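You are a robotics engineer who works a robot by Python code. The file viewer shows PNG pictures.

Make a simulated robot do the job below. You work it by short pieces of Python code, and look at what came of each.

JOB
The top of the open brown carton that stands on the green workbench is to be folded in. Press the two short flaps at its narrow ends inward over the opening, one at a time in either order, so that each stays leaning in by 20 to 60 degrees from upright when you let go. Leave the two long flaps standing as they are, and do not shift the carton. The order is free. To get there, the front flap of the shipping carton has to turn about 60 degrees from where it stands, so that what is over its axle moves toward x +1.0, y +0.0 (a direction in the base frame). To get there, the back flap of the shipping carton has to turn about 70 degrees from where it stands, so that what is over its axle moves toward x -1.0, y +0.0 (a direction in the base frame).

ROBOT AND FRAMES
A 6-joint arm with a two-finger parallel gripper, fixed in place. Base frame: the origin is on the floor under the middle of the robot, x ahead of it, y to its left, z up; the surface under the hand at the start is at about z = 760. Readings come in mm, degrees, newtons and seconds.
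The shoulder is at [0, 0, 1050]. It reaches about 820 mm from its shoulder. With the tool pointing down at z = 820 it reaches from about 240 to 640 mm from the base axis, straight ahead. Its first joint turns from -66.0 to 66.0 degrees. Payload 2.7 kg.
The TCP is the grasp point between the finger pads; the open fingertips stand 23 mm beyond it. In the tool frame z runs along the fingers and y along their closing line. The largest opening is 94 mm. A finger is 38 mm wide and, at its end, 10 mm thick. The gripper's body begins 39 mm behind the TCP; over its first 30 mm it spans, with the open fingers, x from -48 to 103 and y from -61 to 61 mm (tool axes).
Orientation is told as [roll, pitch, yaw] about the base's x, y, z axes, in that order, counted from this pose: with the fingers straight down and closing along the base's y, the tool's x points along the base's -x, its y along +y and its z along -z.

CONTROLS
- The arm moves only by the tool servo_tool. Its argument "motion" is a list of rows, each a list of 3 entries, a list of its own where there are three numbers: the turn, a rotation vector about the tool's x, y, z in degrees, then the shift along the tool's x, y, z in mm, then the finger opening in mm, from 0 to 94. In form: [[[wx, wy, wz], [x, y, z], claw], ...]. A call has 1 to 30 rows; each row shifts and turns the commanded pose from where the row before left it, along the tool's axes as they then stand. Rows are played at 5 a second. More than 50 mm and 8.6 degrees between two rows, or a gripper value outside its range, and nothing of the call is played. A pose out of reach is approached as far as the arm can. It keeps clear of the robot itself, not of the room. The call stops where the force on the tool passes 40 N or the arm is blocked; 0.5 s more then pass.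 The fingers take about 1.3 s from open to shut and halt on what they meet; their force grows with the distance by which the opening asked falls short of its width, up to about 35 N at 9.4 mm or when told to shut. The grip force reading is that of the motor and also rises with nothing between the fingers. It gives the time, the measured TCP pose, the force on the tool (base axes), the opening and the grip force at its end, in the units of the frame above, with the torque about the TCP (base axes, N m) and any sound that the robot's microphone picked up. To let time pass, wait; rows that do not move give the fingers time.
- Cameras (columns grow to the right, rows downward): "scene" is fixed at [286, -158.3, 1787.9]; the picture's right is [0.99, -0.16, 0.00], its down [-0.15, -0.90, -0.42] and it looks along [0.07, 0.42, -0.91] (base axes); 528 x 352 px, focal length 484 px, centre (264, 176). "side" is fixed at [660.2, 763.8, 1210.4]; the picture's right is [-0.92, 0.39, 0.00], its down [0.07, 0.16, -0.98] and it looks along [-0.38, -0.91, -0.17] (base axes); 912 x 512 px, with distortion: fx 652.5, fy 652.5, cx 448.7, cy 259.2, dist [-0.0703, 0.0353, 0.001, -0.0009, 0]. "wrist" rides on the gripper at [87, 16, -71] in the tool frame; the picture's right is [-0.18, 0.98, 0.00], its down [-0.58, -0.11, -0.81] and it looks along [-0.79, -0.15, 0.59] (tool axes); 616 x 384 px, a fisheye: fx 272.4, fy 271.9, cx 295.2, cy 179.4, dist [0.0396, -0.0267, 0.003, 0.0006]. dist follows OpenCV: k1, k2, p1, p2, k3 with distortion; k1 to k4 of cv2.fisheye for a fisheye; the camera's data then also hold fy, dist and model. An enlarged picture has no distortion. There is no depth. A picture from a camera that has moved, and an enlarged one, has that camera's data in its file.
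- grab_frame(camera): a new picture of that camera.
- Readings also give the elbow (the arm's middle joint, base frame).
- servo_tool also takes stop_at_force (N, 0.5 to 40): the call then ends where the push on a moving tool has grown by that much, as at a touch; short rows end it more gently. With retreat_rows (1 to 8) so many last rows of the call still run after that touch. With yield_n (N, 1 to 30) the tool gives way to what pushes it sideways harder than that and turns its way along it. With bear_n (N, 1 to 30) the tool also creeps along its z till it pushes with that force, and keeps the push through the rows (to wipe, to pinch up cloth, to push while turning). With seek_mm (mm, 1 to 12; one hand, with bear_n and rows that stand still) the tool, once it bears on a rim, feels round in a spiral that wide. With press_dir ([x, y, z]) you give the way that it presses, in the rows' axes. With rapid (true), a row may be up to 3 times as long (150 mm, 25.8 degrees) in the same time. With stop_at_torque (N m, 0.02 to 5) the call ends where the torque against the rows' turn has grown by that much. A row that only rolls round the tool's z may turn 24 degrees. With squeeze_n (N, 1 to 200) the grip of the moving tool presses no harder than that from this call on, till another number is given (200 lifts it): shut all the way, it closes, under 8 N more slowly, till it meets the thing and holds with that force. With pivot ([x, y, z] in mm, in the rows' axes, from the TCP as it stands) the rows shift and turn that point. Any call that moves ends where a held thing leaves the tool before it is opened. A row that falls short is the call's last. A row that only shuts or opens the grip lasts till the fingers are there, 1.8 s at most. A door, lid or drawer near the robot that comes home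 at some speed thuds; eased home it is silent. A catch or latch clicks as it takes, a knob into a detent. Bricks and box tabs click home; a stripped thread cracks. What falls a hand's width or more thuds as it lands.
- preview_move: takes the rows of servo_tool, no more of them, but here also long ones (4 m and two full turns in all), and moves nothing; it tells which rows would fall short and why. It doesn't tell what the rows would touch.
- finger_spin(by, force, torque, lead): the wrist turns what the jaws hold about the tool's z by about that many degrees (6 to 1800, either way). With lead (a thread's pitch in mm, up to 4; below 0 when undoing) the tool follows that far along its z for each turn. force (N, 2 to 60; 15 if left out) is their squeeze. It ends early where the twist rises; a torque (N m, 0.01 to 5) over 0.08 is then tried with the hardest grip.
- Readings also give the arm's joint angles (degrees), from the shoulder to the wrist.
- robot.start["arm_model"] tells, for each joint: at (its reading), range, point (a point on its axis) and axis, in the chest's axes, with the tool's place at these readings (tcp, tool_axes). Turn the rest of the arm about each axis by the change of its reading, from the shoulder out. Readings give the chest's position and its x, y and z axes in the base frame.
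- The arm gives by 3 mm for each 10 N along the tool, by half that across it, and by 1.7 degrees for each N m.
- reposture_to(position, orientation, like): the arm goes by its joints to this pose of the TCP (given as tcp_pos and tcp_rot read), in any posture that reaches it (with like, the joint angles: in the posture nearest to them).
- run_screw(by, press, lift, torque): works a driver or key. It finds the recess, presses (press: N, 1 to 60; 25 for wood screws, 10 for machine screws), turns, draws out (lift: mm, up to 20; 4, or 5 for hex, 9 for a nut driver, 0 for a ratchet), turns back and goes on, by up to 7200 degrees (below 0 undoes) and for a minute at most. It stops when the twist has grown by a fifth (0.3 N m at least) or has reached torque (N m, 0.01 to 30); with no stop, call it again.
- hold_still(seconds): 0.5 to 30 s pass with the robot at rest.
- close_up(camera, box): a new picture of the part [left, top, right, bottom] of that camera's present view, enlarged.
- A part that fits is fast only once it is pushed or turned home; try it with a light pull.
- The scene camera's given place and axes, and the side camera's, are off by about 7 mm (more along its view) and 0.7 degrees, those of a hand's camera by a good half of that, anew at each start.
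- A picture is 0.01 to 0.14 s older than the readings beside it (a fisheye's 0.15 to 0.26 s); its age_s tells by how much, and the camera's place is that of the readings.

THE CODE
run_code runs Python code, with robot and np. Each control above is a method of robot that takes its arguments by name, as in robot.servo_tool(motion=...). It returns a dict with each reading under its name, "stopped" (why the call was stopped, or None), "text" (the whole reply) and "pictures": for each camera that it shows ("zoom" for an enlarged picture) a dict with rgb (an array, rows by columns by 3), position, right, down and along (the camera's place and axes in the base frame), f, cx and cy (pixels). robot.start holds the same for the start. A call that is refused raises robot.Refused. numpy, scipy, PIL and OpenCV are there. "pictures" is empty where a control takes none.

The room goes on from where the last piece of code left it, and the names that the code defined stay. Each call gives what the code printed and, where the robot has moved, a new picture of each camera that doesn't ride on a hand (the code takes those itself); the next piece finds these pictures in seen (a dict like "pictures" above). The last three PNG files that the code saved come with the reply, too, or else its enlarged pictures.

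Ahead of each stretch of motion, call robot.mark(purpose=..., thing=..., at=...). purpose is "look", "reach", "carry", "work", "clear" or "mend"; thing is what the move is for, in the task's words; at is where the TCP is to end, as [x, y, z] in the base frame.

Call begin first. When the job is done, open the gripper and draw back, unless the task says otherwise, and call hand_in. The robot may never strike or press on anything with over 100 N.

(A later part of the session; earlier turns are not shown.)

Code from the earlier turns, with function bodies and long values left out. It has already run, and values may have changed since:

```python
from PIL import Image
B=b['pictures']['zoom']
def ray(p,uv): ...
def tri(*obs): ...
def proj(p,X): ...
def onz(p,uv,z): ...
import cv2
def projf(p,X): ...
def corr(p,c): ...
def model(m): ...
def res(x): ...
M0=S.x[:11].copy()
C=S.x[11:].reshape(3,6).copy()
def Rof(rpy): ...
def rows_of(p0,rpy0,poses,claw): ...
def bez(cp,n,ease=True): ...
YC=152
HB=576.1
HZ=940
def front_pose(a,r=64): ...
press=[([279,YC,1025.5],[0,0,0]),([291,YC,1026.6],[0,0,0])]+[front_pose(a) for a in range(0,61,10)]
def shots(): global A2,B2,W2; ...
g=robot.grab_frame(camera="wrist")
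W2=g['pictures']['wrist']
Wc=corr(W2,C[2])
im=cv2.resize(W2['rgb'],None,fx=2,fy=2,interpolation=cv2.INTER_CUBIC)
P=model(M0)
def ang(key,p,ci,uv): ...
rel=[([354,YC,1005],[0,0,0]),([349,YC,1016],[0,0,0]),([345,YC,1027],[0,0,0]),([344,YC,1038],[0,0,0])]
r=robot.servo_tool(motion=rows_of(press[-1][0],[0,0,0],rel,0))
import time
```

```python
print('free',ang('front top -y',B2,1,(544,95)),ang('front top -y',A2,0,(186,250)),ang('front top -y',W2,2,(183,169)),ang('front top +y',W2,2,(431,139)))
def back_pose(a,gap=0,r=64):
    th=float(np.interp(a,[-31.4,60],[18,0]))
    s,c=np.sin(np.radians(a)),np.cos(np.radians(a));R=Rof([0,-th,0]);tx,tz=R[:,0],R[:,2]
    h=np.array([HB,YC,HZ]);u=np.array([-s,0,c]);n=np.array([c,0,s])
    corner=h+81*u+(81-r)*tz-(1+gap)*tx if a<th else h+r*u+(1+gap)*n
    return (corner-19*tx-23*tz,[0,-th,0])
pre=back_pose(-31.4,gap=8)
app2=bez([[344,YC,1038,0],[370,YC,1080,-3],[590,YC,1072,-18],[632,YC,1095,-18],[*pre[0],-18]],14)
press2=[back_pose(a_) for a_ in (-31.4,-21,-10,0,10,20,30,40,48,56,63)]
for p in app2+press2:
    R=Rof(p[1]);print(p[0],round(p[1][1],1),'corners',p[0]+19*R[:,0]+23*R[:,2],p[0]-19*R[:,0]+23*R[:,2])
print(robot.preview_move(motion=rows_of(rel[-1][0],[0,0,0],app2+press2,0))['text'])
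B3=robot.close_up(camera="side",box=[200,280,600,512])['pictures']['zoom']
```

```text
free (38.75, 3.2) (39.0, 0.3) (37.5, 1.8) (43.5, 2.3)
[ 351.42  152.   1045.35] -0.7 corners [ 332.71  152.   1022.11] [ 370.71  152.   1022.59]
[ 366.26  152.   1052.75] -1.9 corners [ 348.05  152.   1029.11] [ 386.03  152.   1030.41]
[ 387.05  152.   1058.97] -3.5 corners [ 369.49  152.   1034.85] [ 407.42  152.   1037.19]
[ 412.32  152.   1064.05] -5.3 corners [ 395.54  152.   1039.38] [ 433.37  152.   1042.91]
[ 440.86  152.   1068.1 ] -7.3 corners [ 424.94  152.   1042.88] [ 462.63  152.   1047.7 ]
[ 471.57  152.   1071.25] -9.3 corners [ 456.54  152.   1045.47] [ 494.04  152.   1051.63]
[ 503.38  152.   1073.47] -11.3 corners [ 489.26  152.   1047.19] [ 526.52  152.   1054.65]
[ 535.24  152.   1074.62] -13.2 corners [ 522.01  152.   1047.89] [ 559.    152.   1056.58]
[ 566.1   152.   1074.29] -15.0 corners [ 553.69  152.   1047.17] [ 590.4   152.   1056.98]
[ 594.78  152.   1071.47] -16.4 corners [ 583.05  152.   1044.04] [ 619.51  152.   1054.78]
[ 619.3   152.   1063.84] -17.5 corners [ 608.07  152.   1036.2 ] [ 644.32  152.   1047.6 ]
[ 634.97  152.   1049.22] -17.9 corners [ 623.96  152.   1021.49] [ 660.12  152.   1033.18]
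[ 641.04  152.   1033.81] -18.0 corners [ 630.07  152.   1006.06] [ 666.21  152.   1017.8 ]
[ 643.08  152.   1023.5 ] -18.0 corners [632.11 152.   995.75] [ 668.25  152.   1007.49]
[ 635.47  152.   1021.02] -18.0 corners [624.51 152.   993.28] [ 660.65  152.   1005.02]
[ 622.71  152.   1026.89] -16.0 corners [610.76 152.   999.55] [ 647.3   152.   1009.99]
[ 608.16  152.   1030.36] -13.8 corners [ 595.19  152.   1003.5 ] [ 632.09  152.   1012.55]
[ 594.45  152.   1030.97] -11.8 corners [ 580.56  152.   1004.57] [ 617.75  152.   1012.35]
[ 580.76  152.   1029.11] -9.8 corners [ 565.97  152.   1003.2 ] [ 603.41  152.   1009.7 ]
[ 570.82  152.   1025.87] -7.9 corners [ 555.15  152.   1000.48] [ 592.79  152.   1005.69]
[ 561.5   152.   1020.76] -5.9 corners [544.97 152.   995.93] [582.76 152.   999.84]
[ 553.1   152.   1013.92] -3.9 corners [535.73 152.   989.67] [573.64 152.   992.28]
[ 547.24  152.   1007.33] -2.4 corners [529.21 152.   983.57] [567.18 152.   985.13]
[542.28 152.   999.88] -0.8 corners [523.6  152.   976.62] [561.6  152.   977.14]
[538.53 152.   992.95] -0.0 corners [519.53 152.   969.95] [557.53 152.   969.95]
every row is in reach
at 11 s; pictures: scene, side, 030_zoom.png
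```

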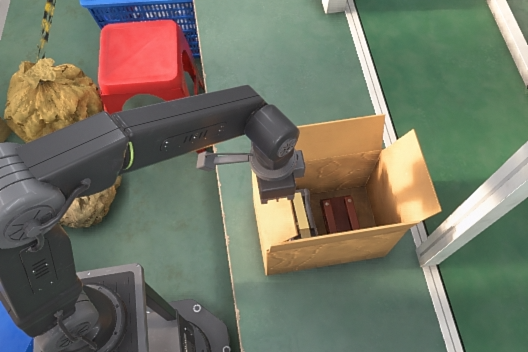

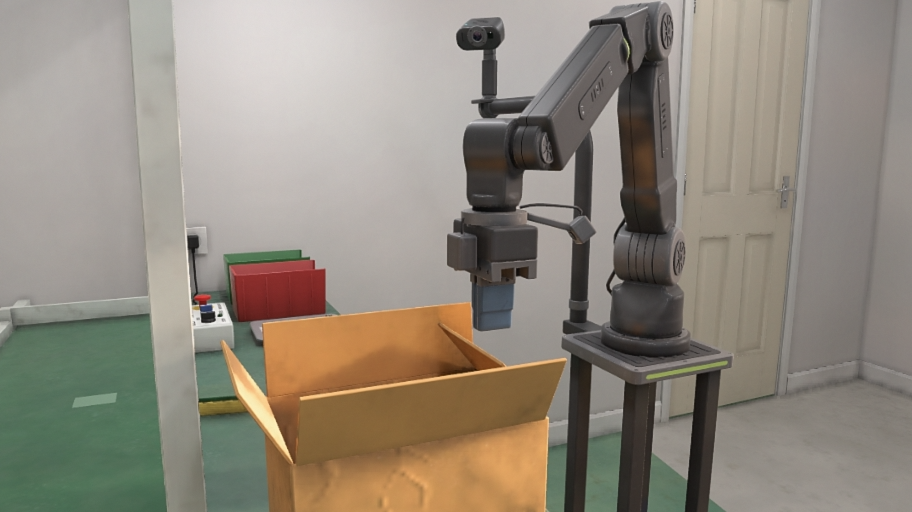

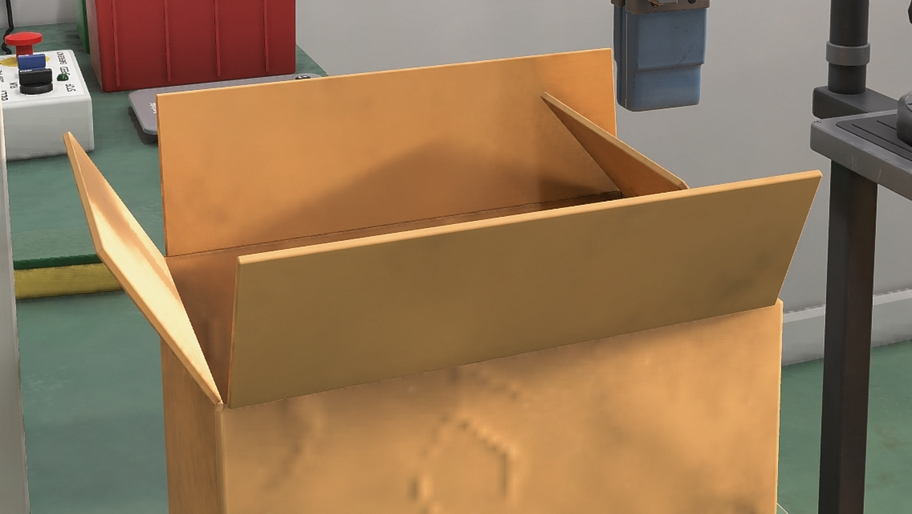

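```python
app2=bez([[344,YC,1038,0],[370,YC,1080,-3],[590,YC,1072,-18],[648,YC,1098,-19],[*pre[0],-18]],15)
rows=rows_of(rel[-1][0],[0,0,0],app2,0)
pv=robot.preview_move(motion=rows)['text'];print(pv)
if 'every row' in pv:
    robot.mark(purpose="reach",thing="back flap of the carton",at=[float(v) for v in pre[0]])
    r=robot.servo_tool(motion=rows)
    print(r['text'],pre)
    time.sleep(0.3);shots()
```

```text
every row is in reach
t: 13.9
tcp_pos: [642.6, 150.9, 1021.0]
tcp_rot: [-0.1, -18.2, -0.1]
ft_force: [0.7, 0.2, -0.5]
torque: [0.01, -0.03, 0.0]
width: 0.0
gripper_force: 9.0
joint angles: [-19.0, 57.5, 0.0, 40.9, -6.5, 64.6, 21.0]
elbow: [269.4, 94.4, 1198.2]
joints allow a turn about the tool's z of: [150.0, -190.0]
chest position: [-1.4, -1.2, 1049.7]
chest axes: [[1.0, 0.0, 0.0], [0.0, 1.0, 0.0], [0.0, 0.0, 1.0]] (array([ 643.08,  152.  , 1023.5 ]), [0, -18.0, 0])
at 14 s; pictures: scene, side, a.png, b.png, w.png
```

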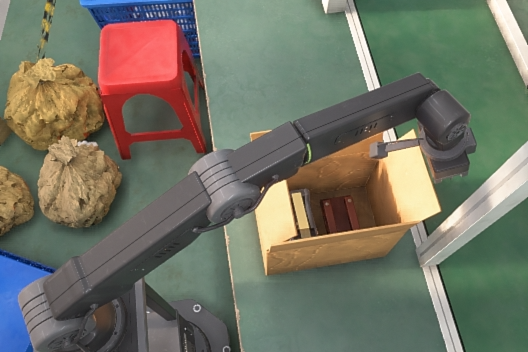

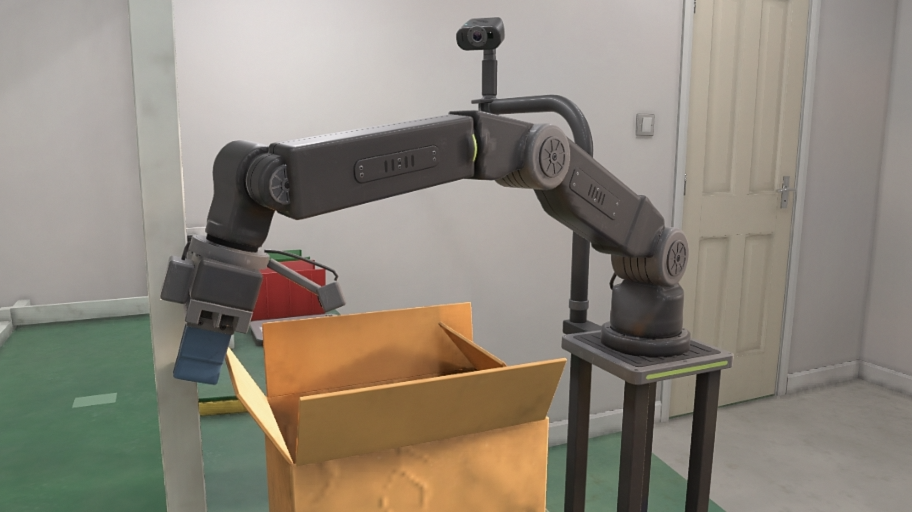

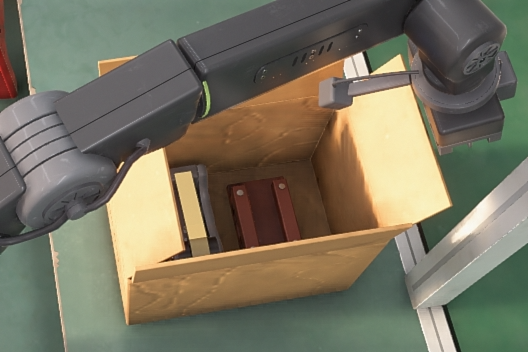

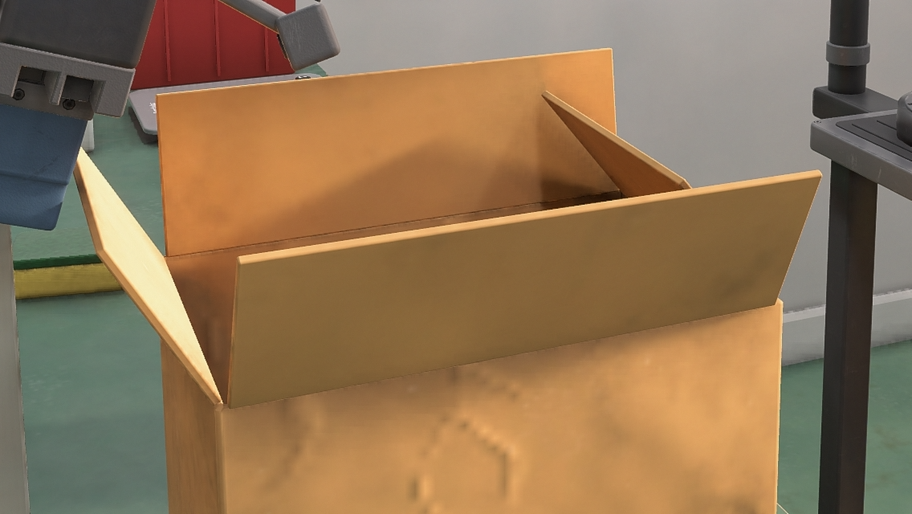

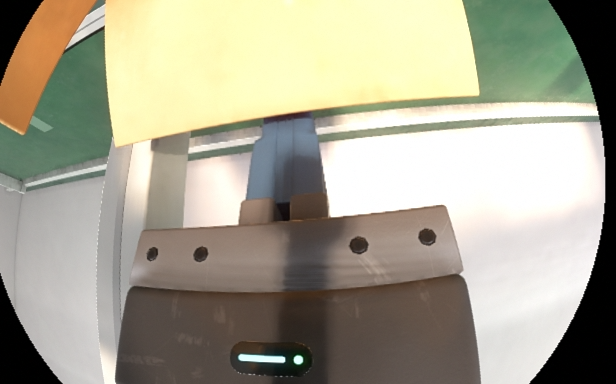

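```python
robot.mark(purpose="work",thing="back flap of the carton",at=[float(v) for v in press2[-1][0]])
press2[0]=(np.array([634.,YC,1023.5]),[0,-17.7,0])
r=robot.servo_tool(motion=rows_of(pre[0],pre[1],press2,0),stop_at_force=8)
print(r['text'],press2[-1])
time.sleep(0.2);shots()
```

```text
t: 19.2
tcp_pos: [537.1, 152.3, 992.2]
tcp_rot: [-0.2, 0.0, -0.1]
ft_force: [-0.1, 0.5, -0.8]
torque: [0.01, 0.0, 0.0]
width: 0.0
gripper_force: 8.9
joint angles: [-20.8, 45.8, 0.0, 65.2, -0.1, 69.0, 20.9]
elbow: [232.4, 90.5, 1251.8]
joints allow a turn about the tool's z of: [150.0, -190.0]
chest position: [-1.4, -1.2, 1049.7]
chest axes: [[1.0, 0.0, 0.0], [0.0, 1.0, 0.0], [0.0, 0.0, 1.0]] (array([538.53, 152.  , 992.95]), [0, -0.0, 0])
at 19 s; pictures: scene, side, a.png, b.png, w.png
```

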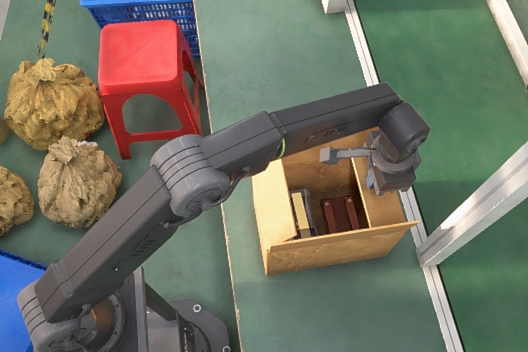

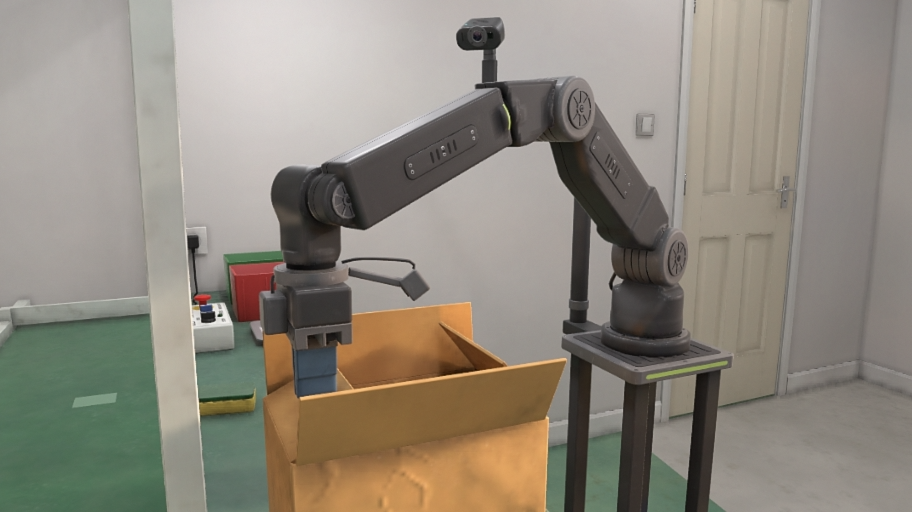

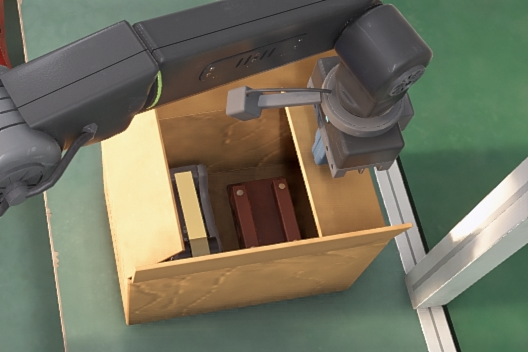

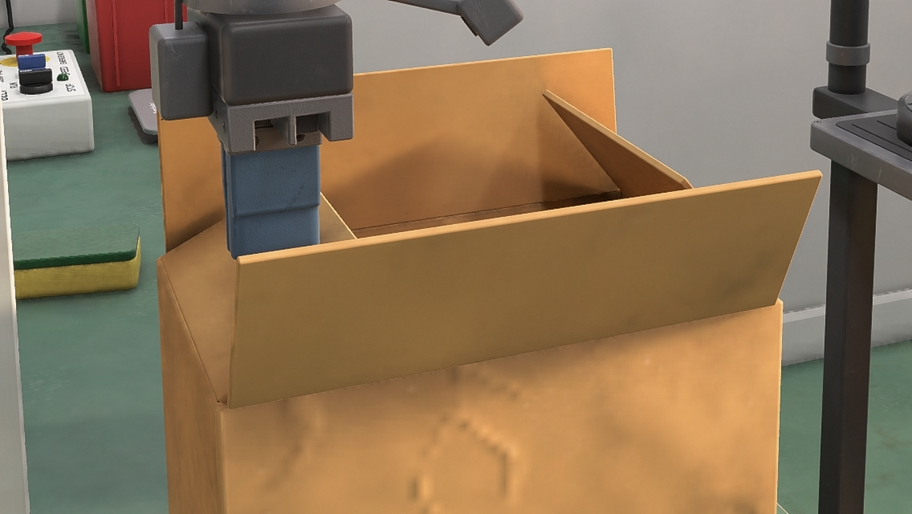

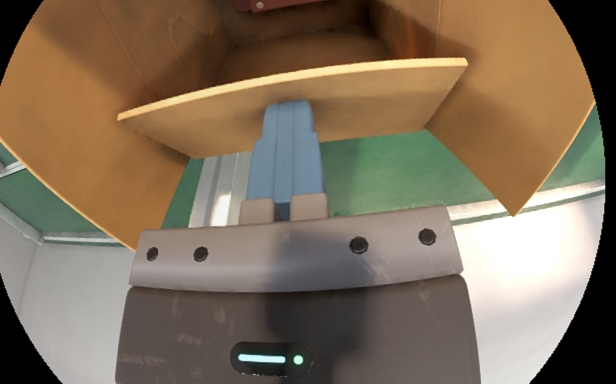

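```python
print('pressed',ang('back top -y',W2,2,(118,117)),ang('back top +y',W2,2,(467,62)),'front',ang('front top -y',B2,1,(546,92)))
out=[([x_,YC,z_],[0,0,0]) for x_,z_ in ((542,1001),(547,1012),(550,1026),(549,1046),(542,1070),(530,1093),(516,1110),(505,1120),(500,1124))]
robot.mark(purpose="clear",thing="back flap of the carton",at=out[-1][0])
r=robot.servo_tool(motion=rows_of(press2[-1][0],[0,0,0],out,[0,0,0]+[94]*6),squeeze_n=200)
print(r['text'])
time.sleep(1.5);shots()
```

```text
pressed (63.75, 0.8) (64.0, 6.4) front (37.25, 2.4)
t: 21.5
tcp_pos: [499.2, 153.4, 1124.5]
tcp_rot: [-0.1, -0.1, -0.1]
ft_force: [0.8, 0.1, -0.4]
torque: [-0.01, 0.0, 0.0]
width: 94.1
gripper_force: 0.0
joint angles: [-22.4, 33.2, 0.0, 63.0, 0.0, 83.7, 22.4]
elbow: [184.3, 76.4, 1304.9]
joints allow a turn about the tool's z of: [150.0, -190.0]
chest position: [-1.4, -1.2, 1049.7]
chest axes: [[1.0, 0.0, 0.0], [0.0, 1.0, 0.0], [0.0, 0.0, 1.0]]
at 21 s; pictures: scene, side, a.png, b.png, w.png
```

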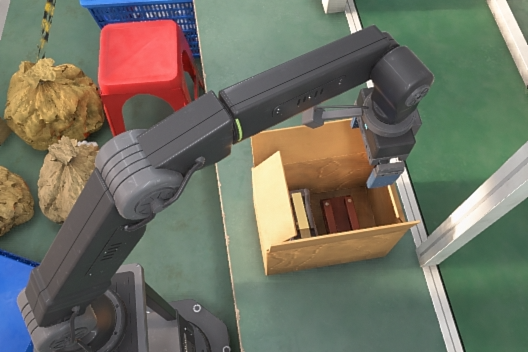

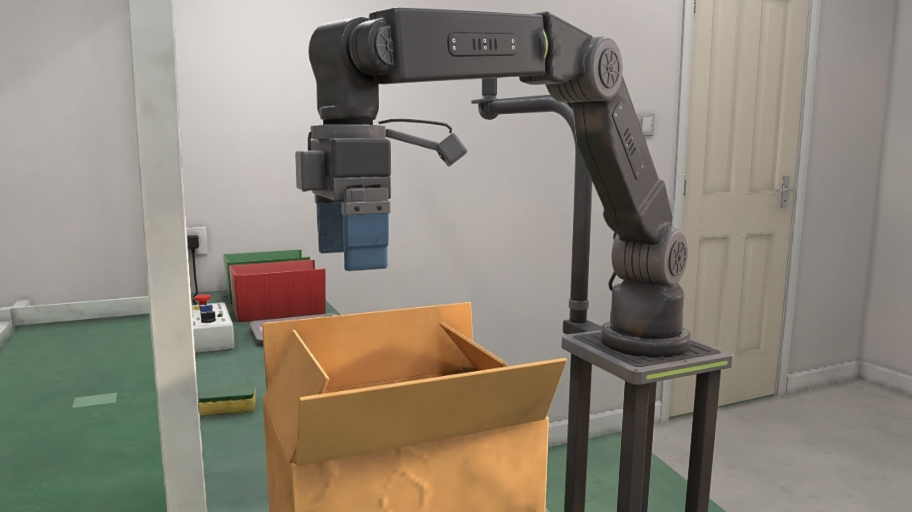

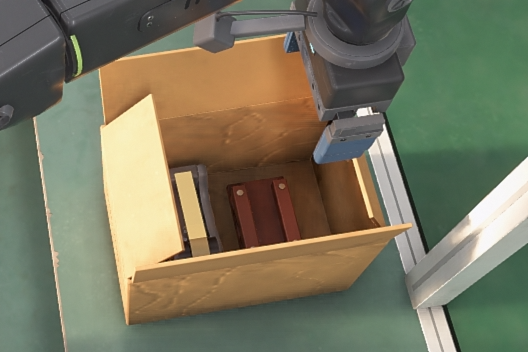

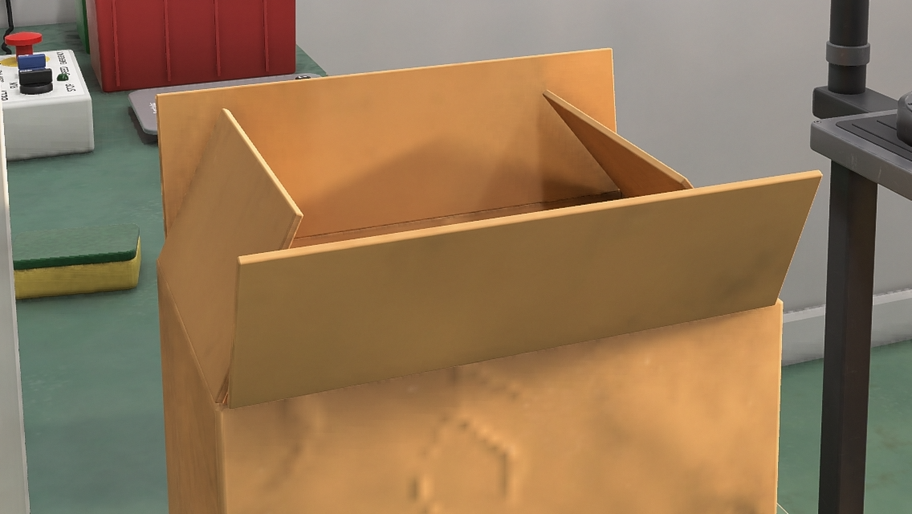

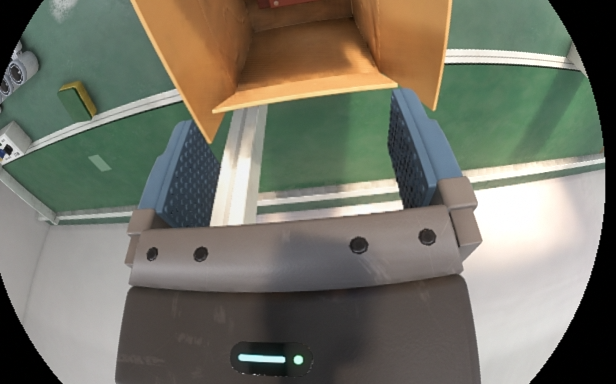

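```python
print('back',ang('back top -y',B2,1,(226,110)),ang('back top +y',B2,1,(301,216)),ang('back top -y',W2,2,(213,111)),ang('back top +y',W2,2,(397,85)))
print('front',ang('front top -y',B2,1,(546,92)),ang('front top -y',A2,0,(184,250)),ang('front top +y',A2,0,(152,94)))
Bprev=B2
r=robot.hold_still(seconds=6);print(r['t'])
shots()
Image.fromarray(np.stack([cv2.cvtColor(p['rgb'],cv2.COLOR_RGB2GRAY) for p in (B,B2,B2)],2)).save('w.png')
```

```text
back (24.25, 3.0) (24.75, 4.0) (23.75, 0.6) (23.5, 2.0)
front (37.25, 2.4) (37.25, 0.1) (36.75, 1.3)
27.5
at 27 s; pictures: scene, side, a.png, b.png, w.png
```

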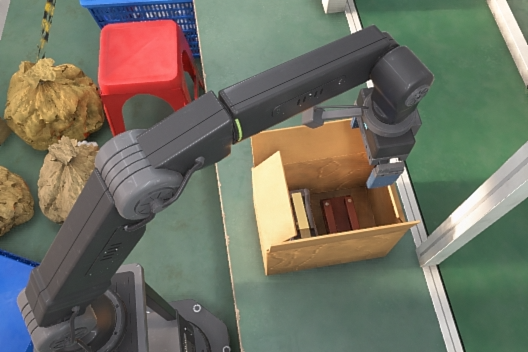

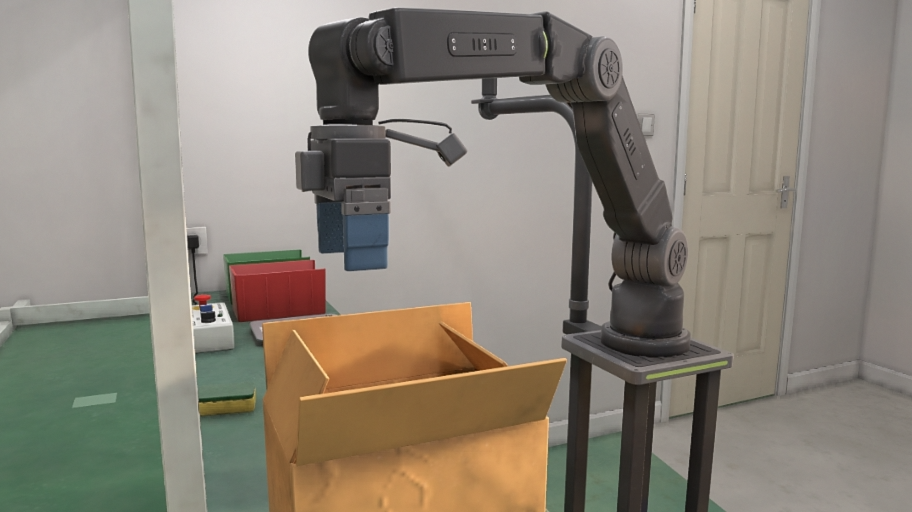

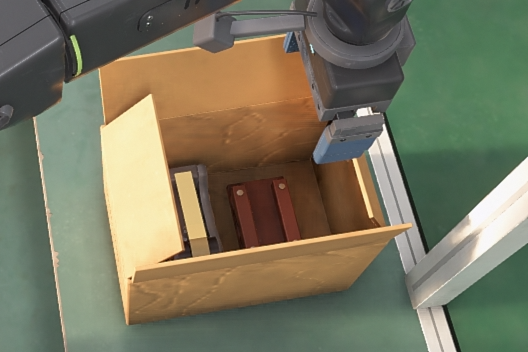

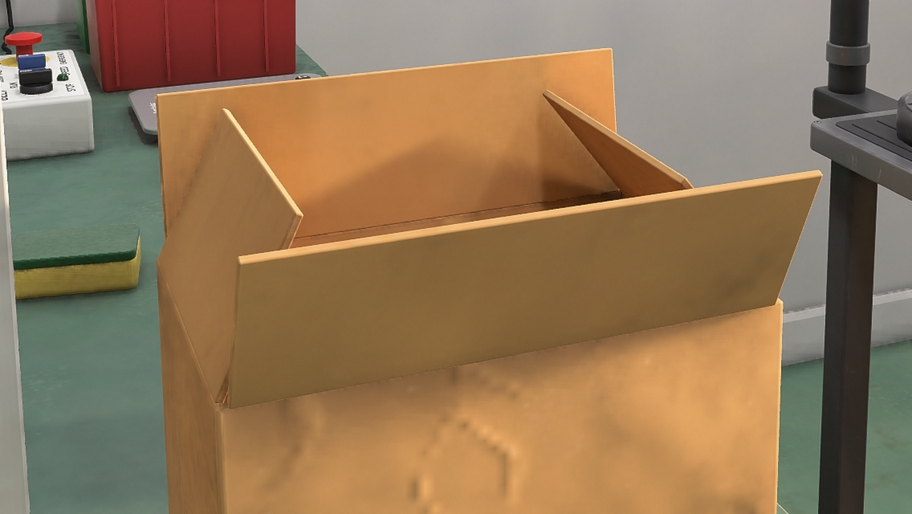

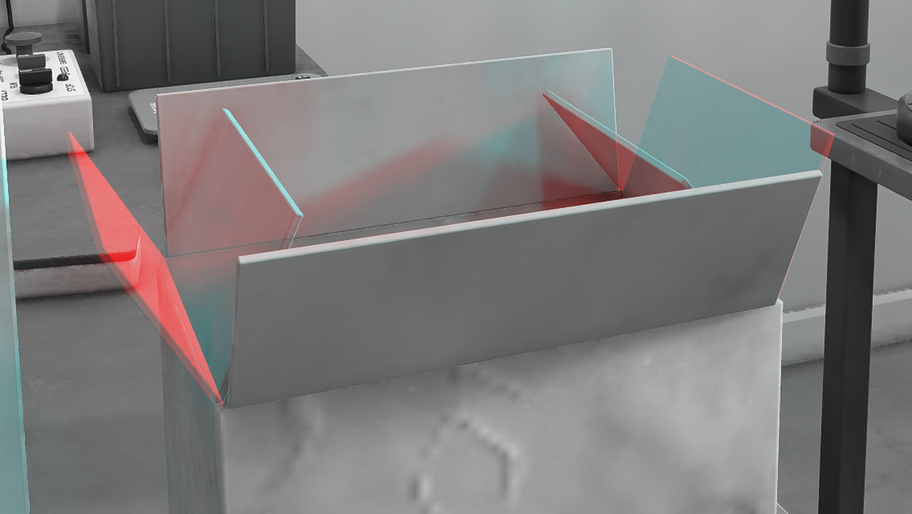

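```python
Z=robot.close_up(camera="side",box=[230,320,370,410])['pictures']['zoom']
Z2=robot.close_up(camera="side",box=[230,370,390,470])['pictures']['zoom']
Image.fromarray(Z['rgb']).save('z0.png');Image.fromarray(Z2['rgb']).save('z1.png')
```

```text
at 27 s; pictures: z0.png, z1.png
```

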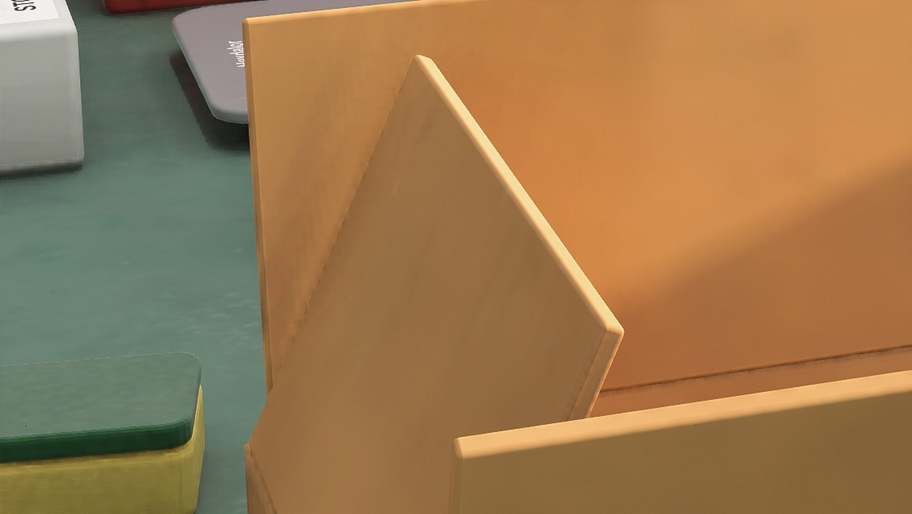

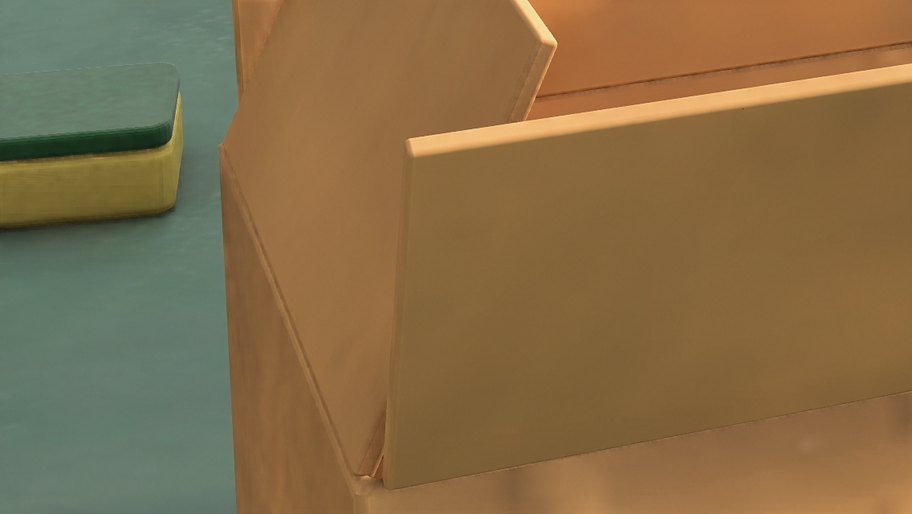

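```python
def lean(p,lo,hi,y):
    q=corr(p,C[1]);X=[]
    for uv in (lo,hi):
        o,d=ray(q,uv);X.append(o+d*(y-o[1])/d[1])
    v=X[1]-X[0];return round(float(np.degrees(np.arctan2(-v[0],v[2]))),1),X[0],round(float(np.linalg.norm(v)),1)
print(lean(Z,(249,444),(416,56),70.9))
print(lean(Z2,(357,473),(541,41),232.2),lean(Z2,(374,478),(557,44),232.2))
print('wall',lean(Z2,(237,510),(220,150),68))
```

```text
(25.2, array([579.37,  70.9 , 940.25]), 80.9)
(25.0, array([578.29, 232.2 , 940.85]), 79.9) (24.8, array([575.48, 232.2 , 939.36]), 80.4)
wall (0.1, array([579.82,  68.  , 854.31]), 83.6)
at 27 s; pictures: none, as the robot has not moved
```

Request:
hand_in()

```text
Handed in.
```

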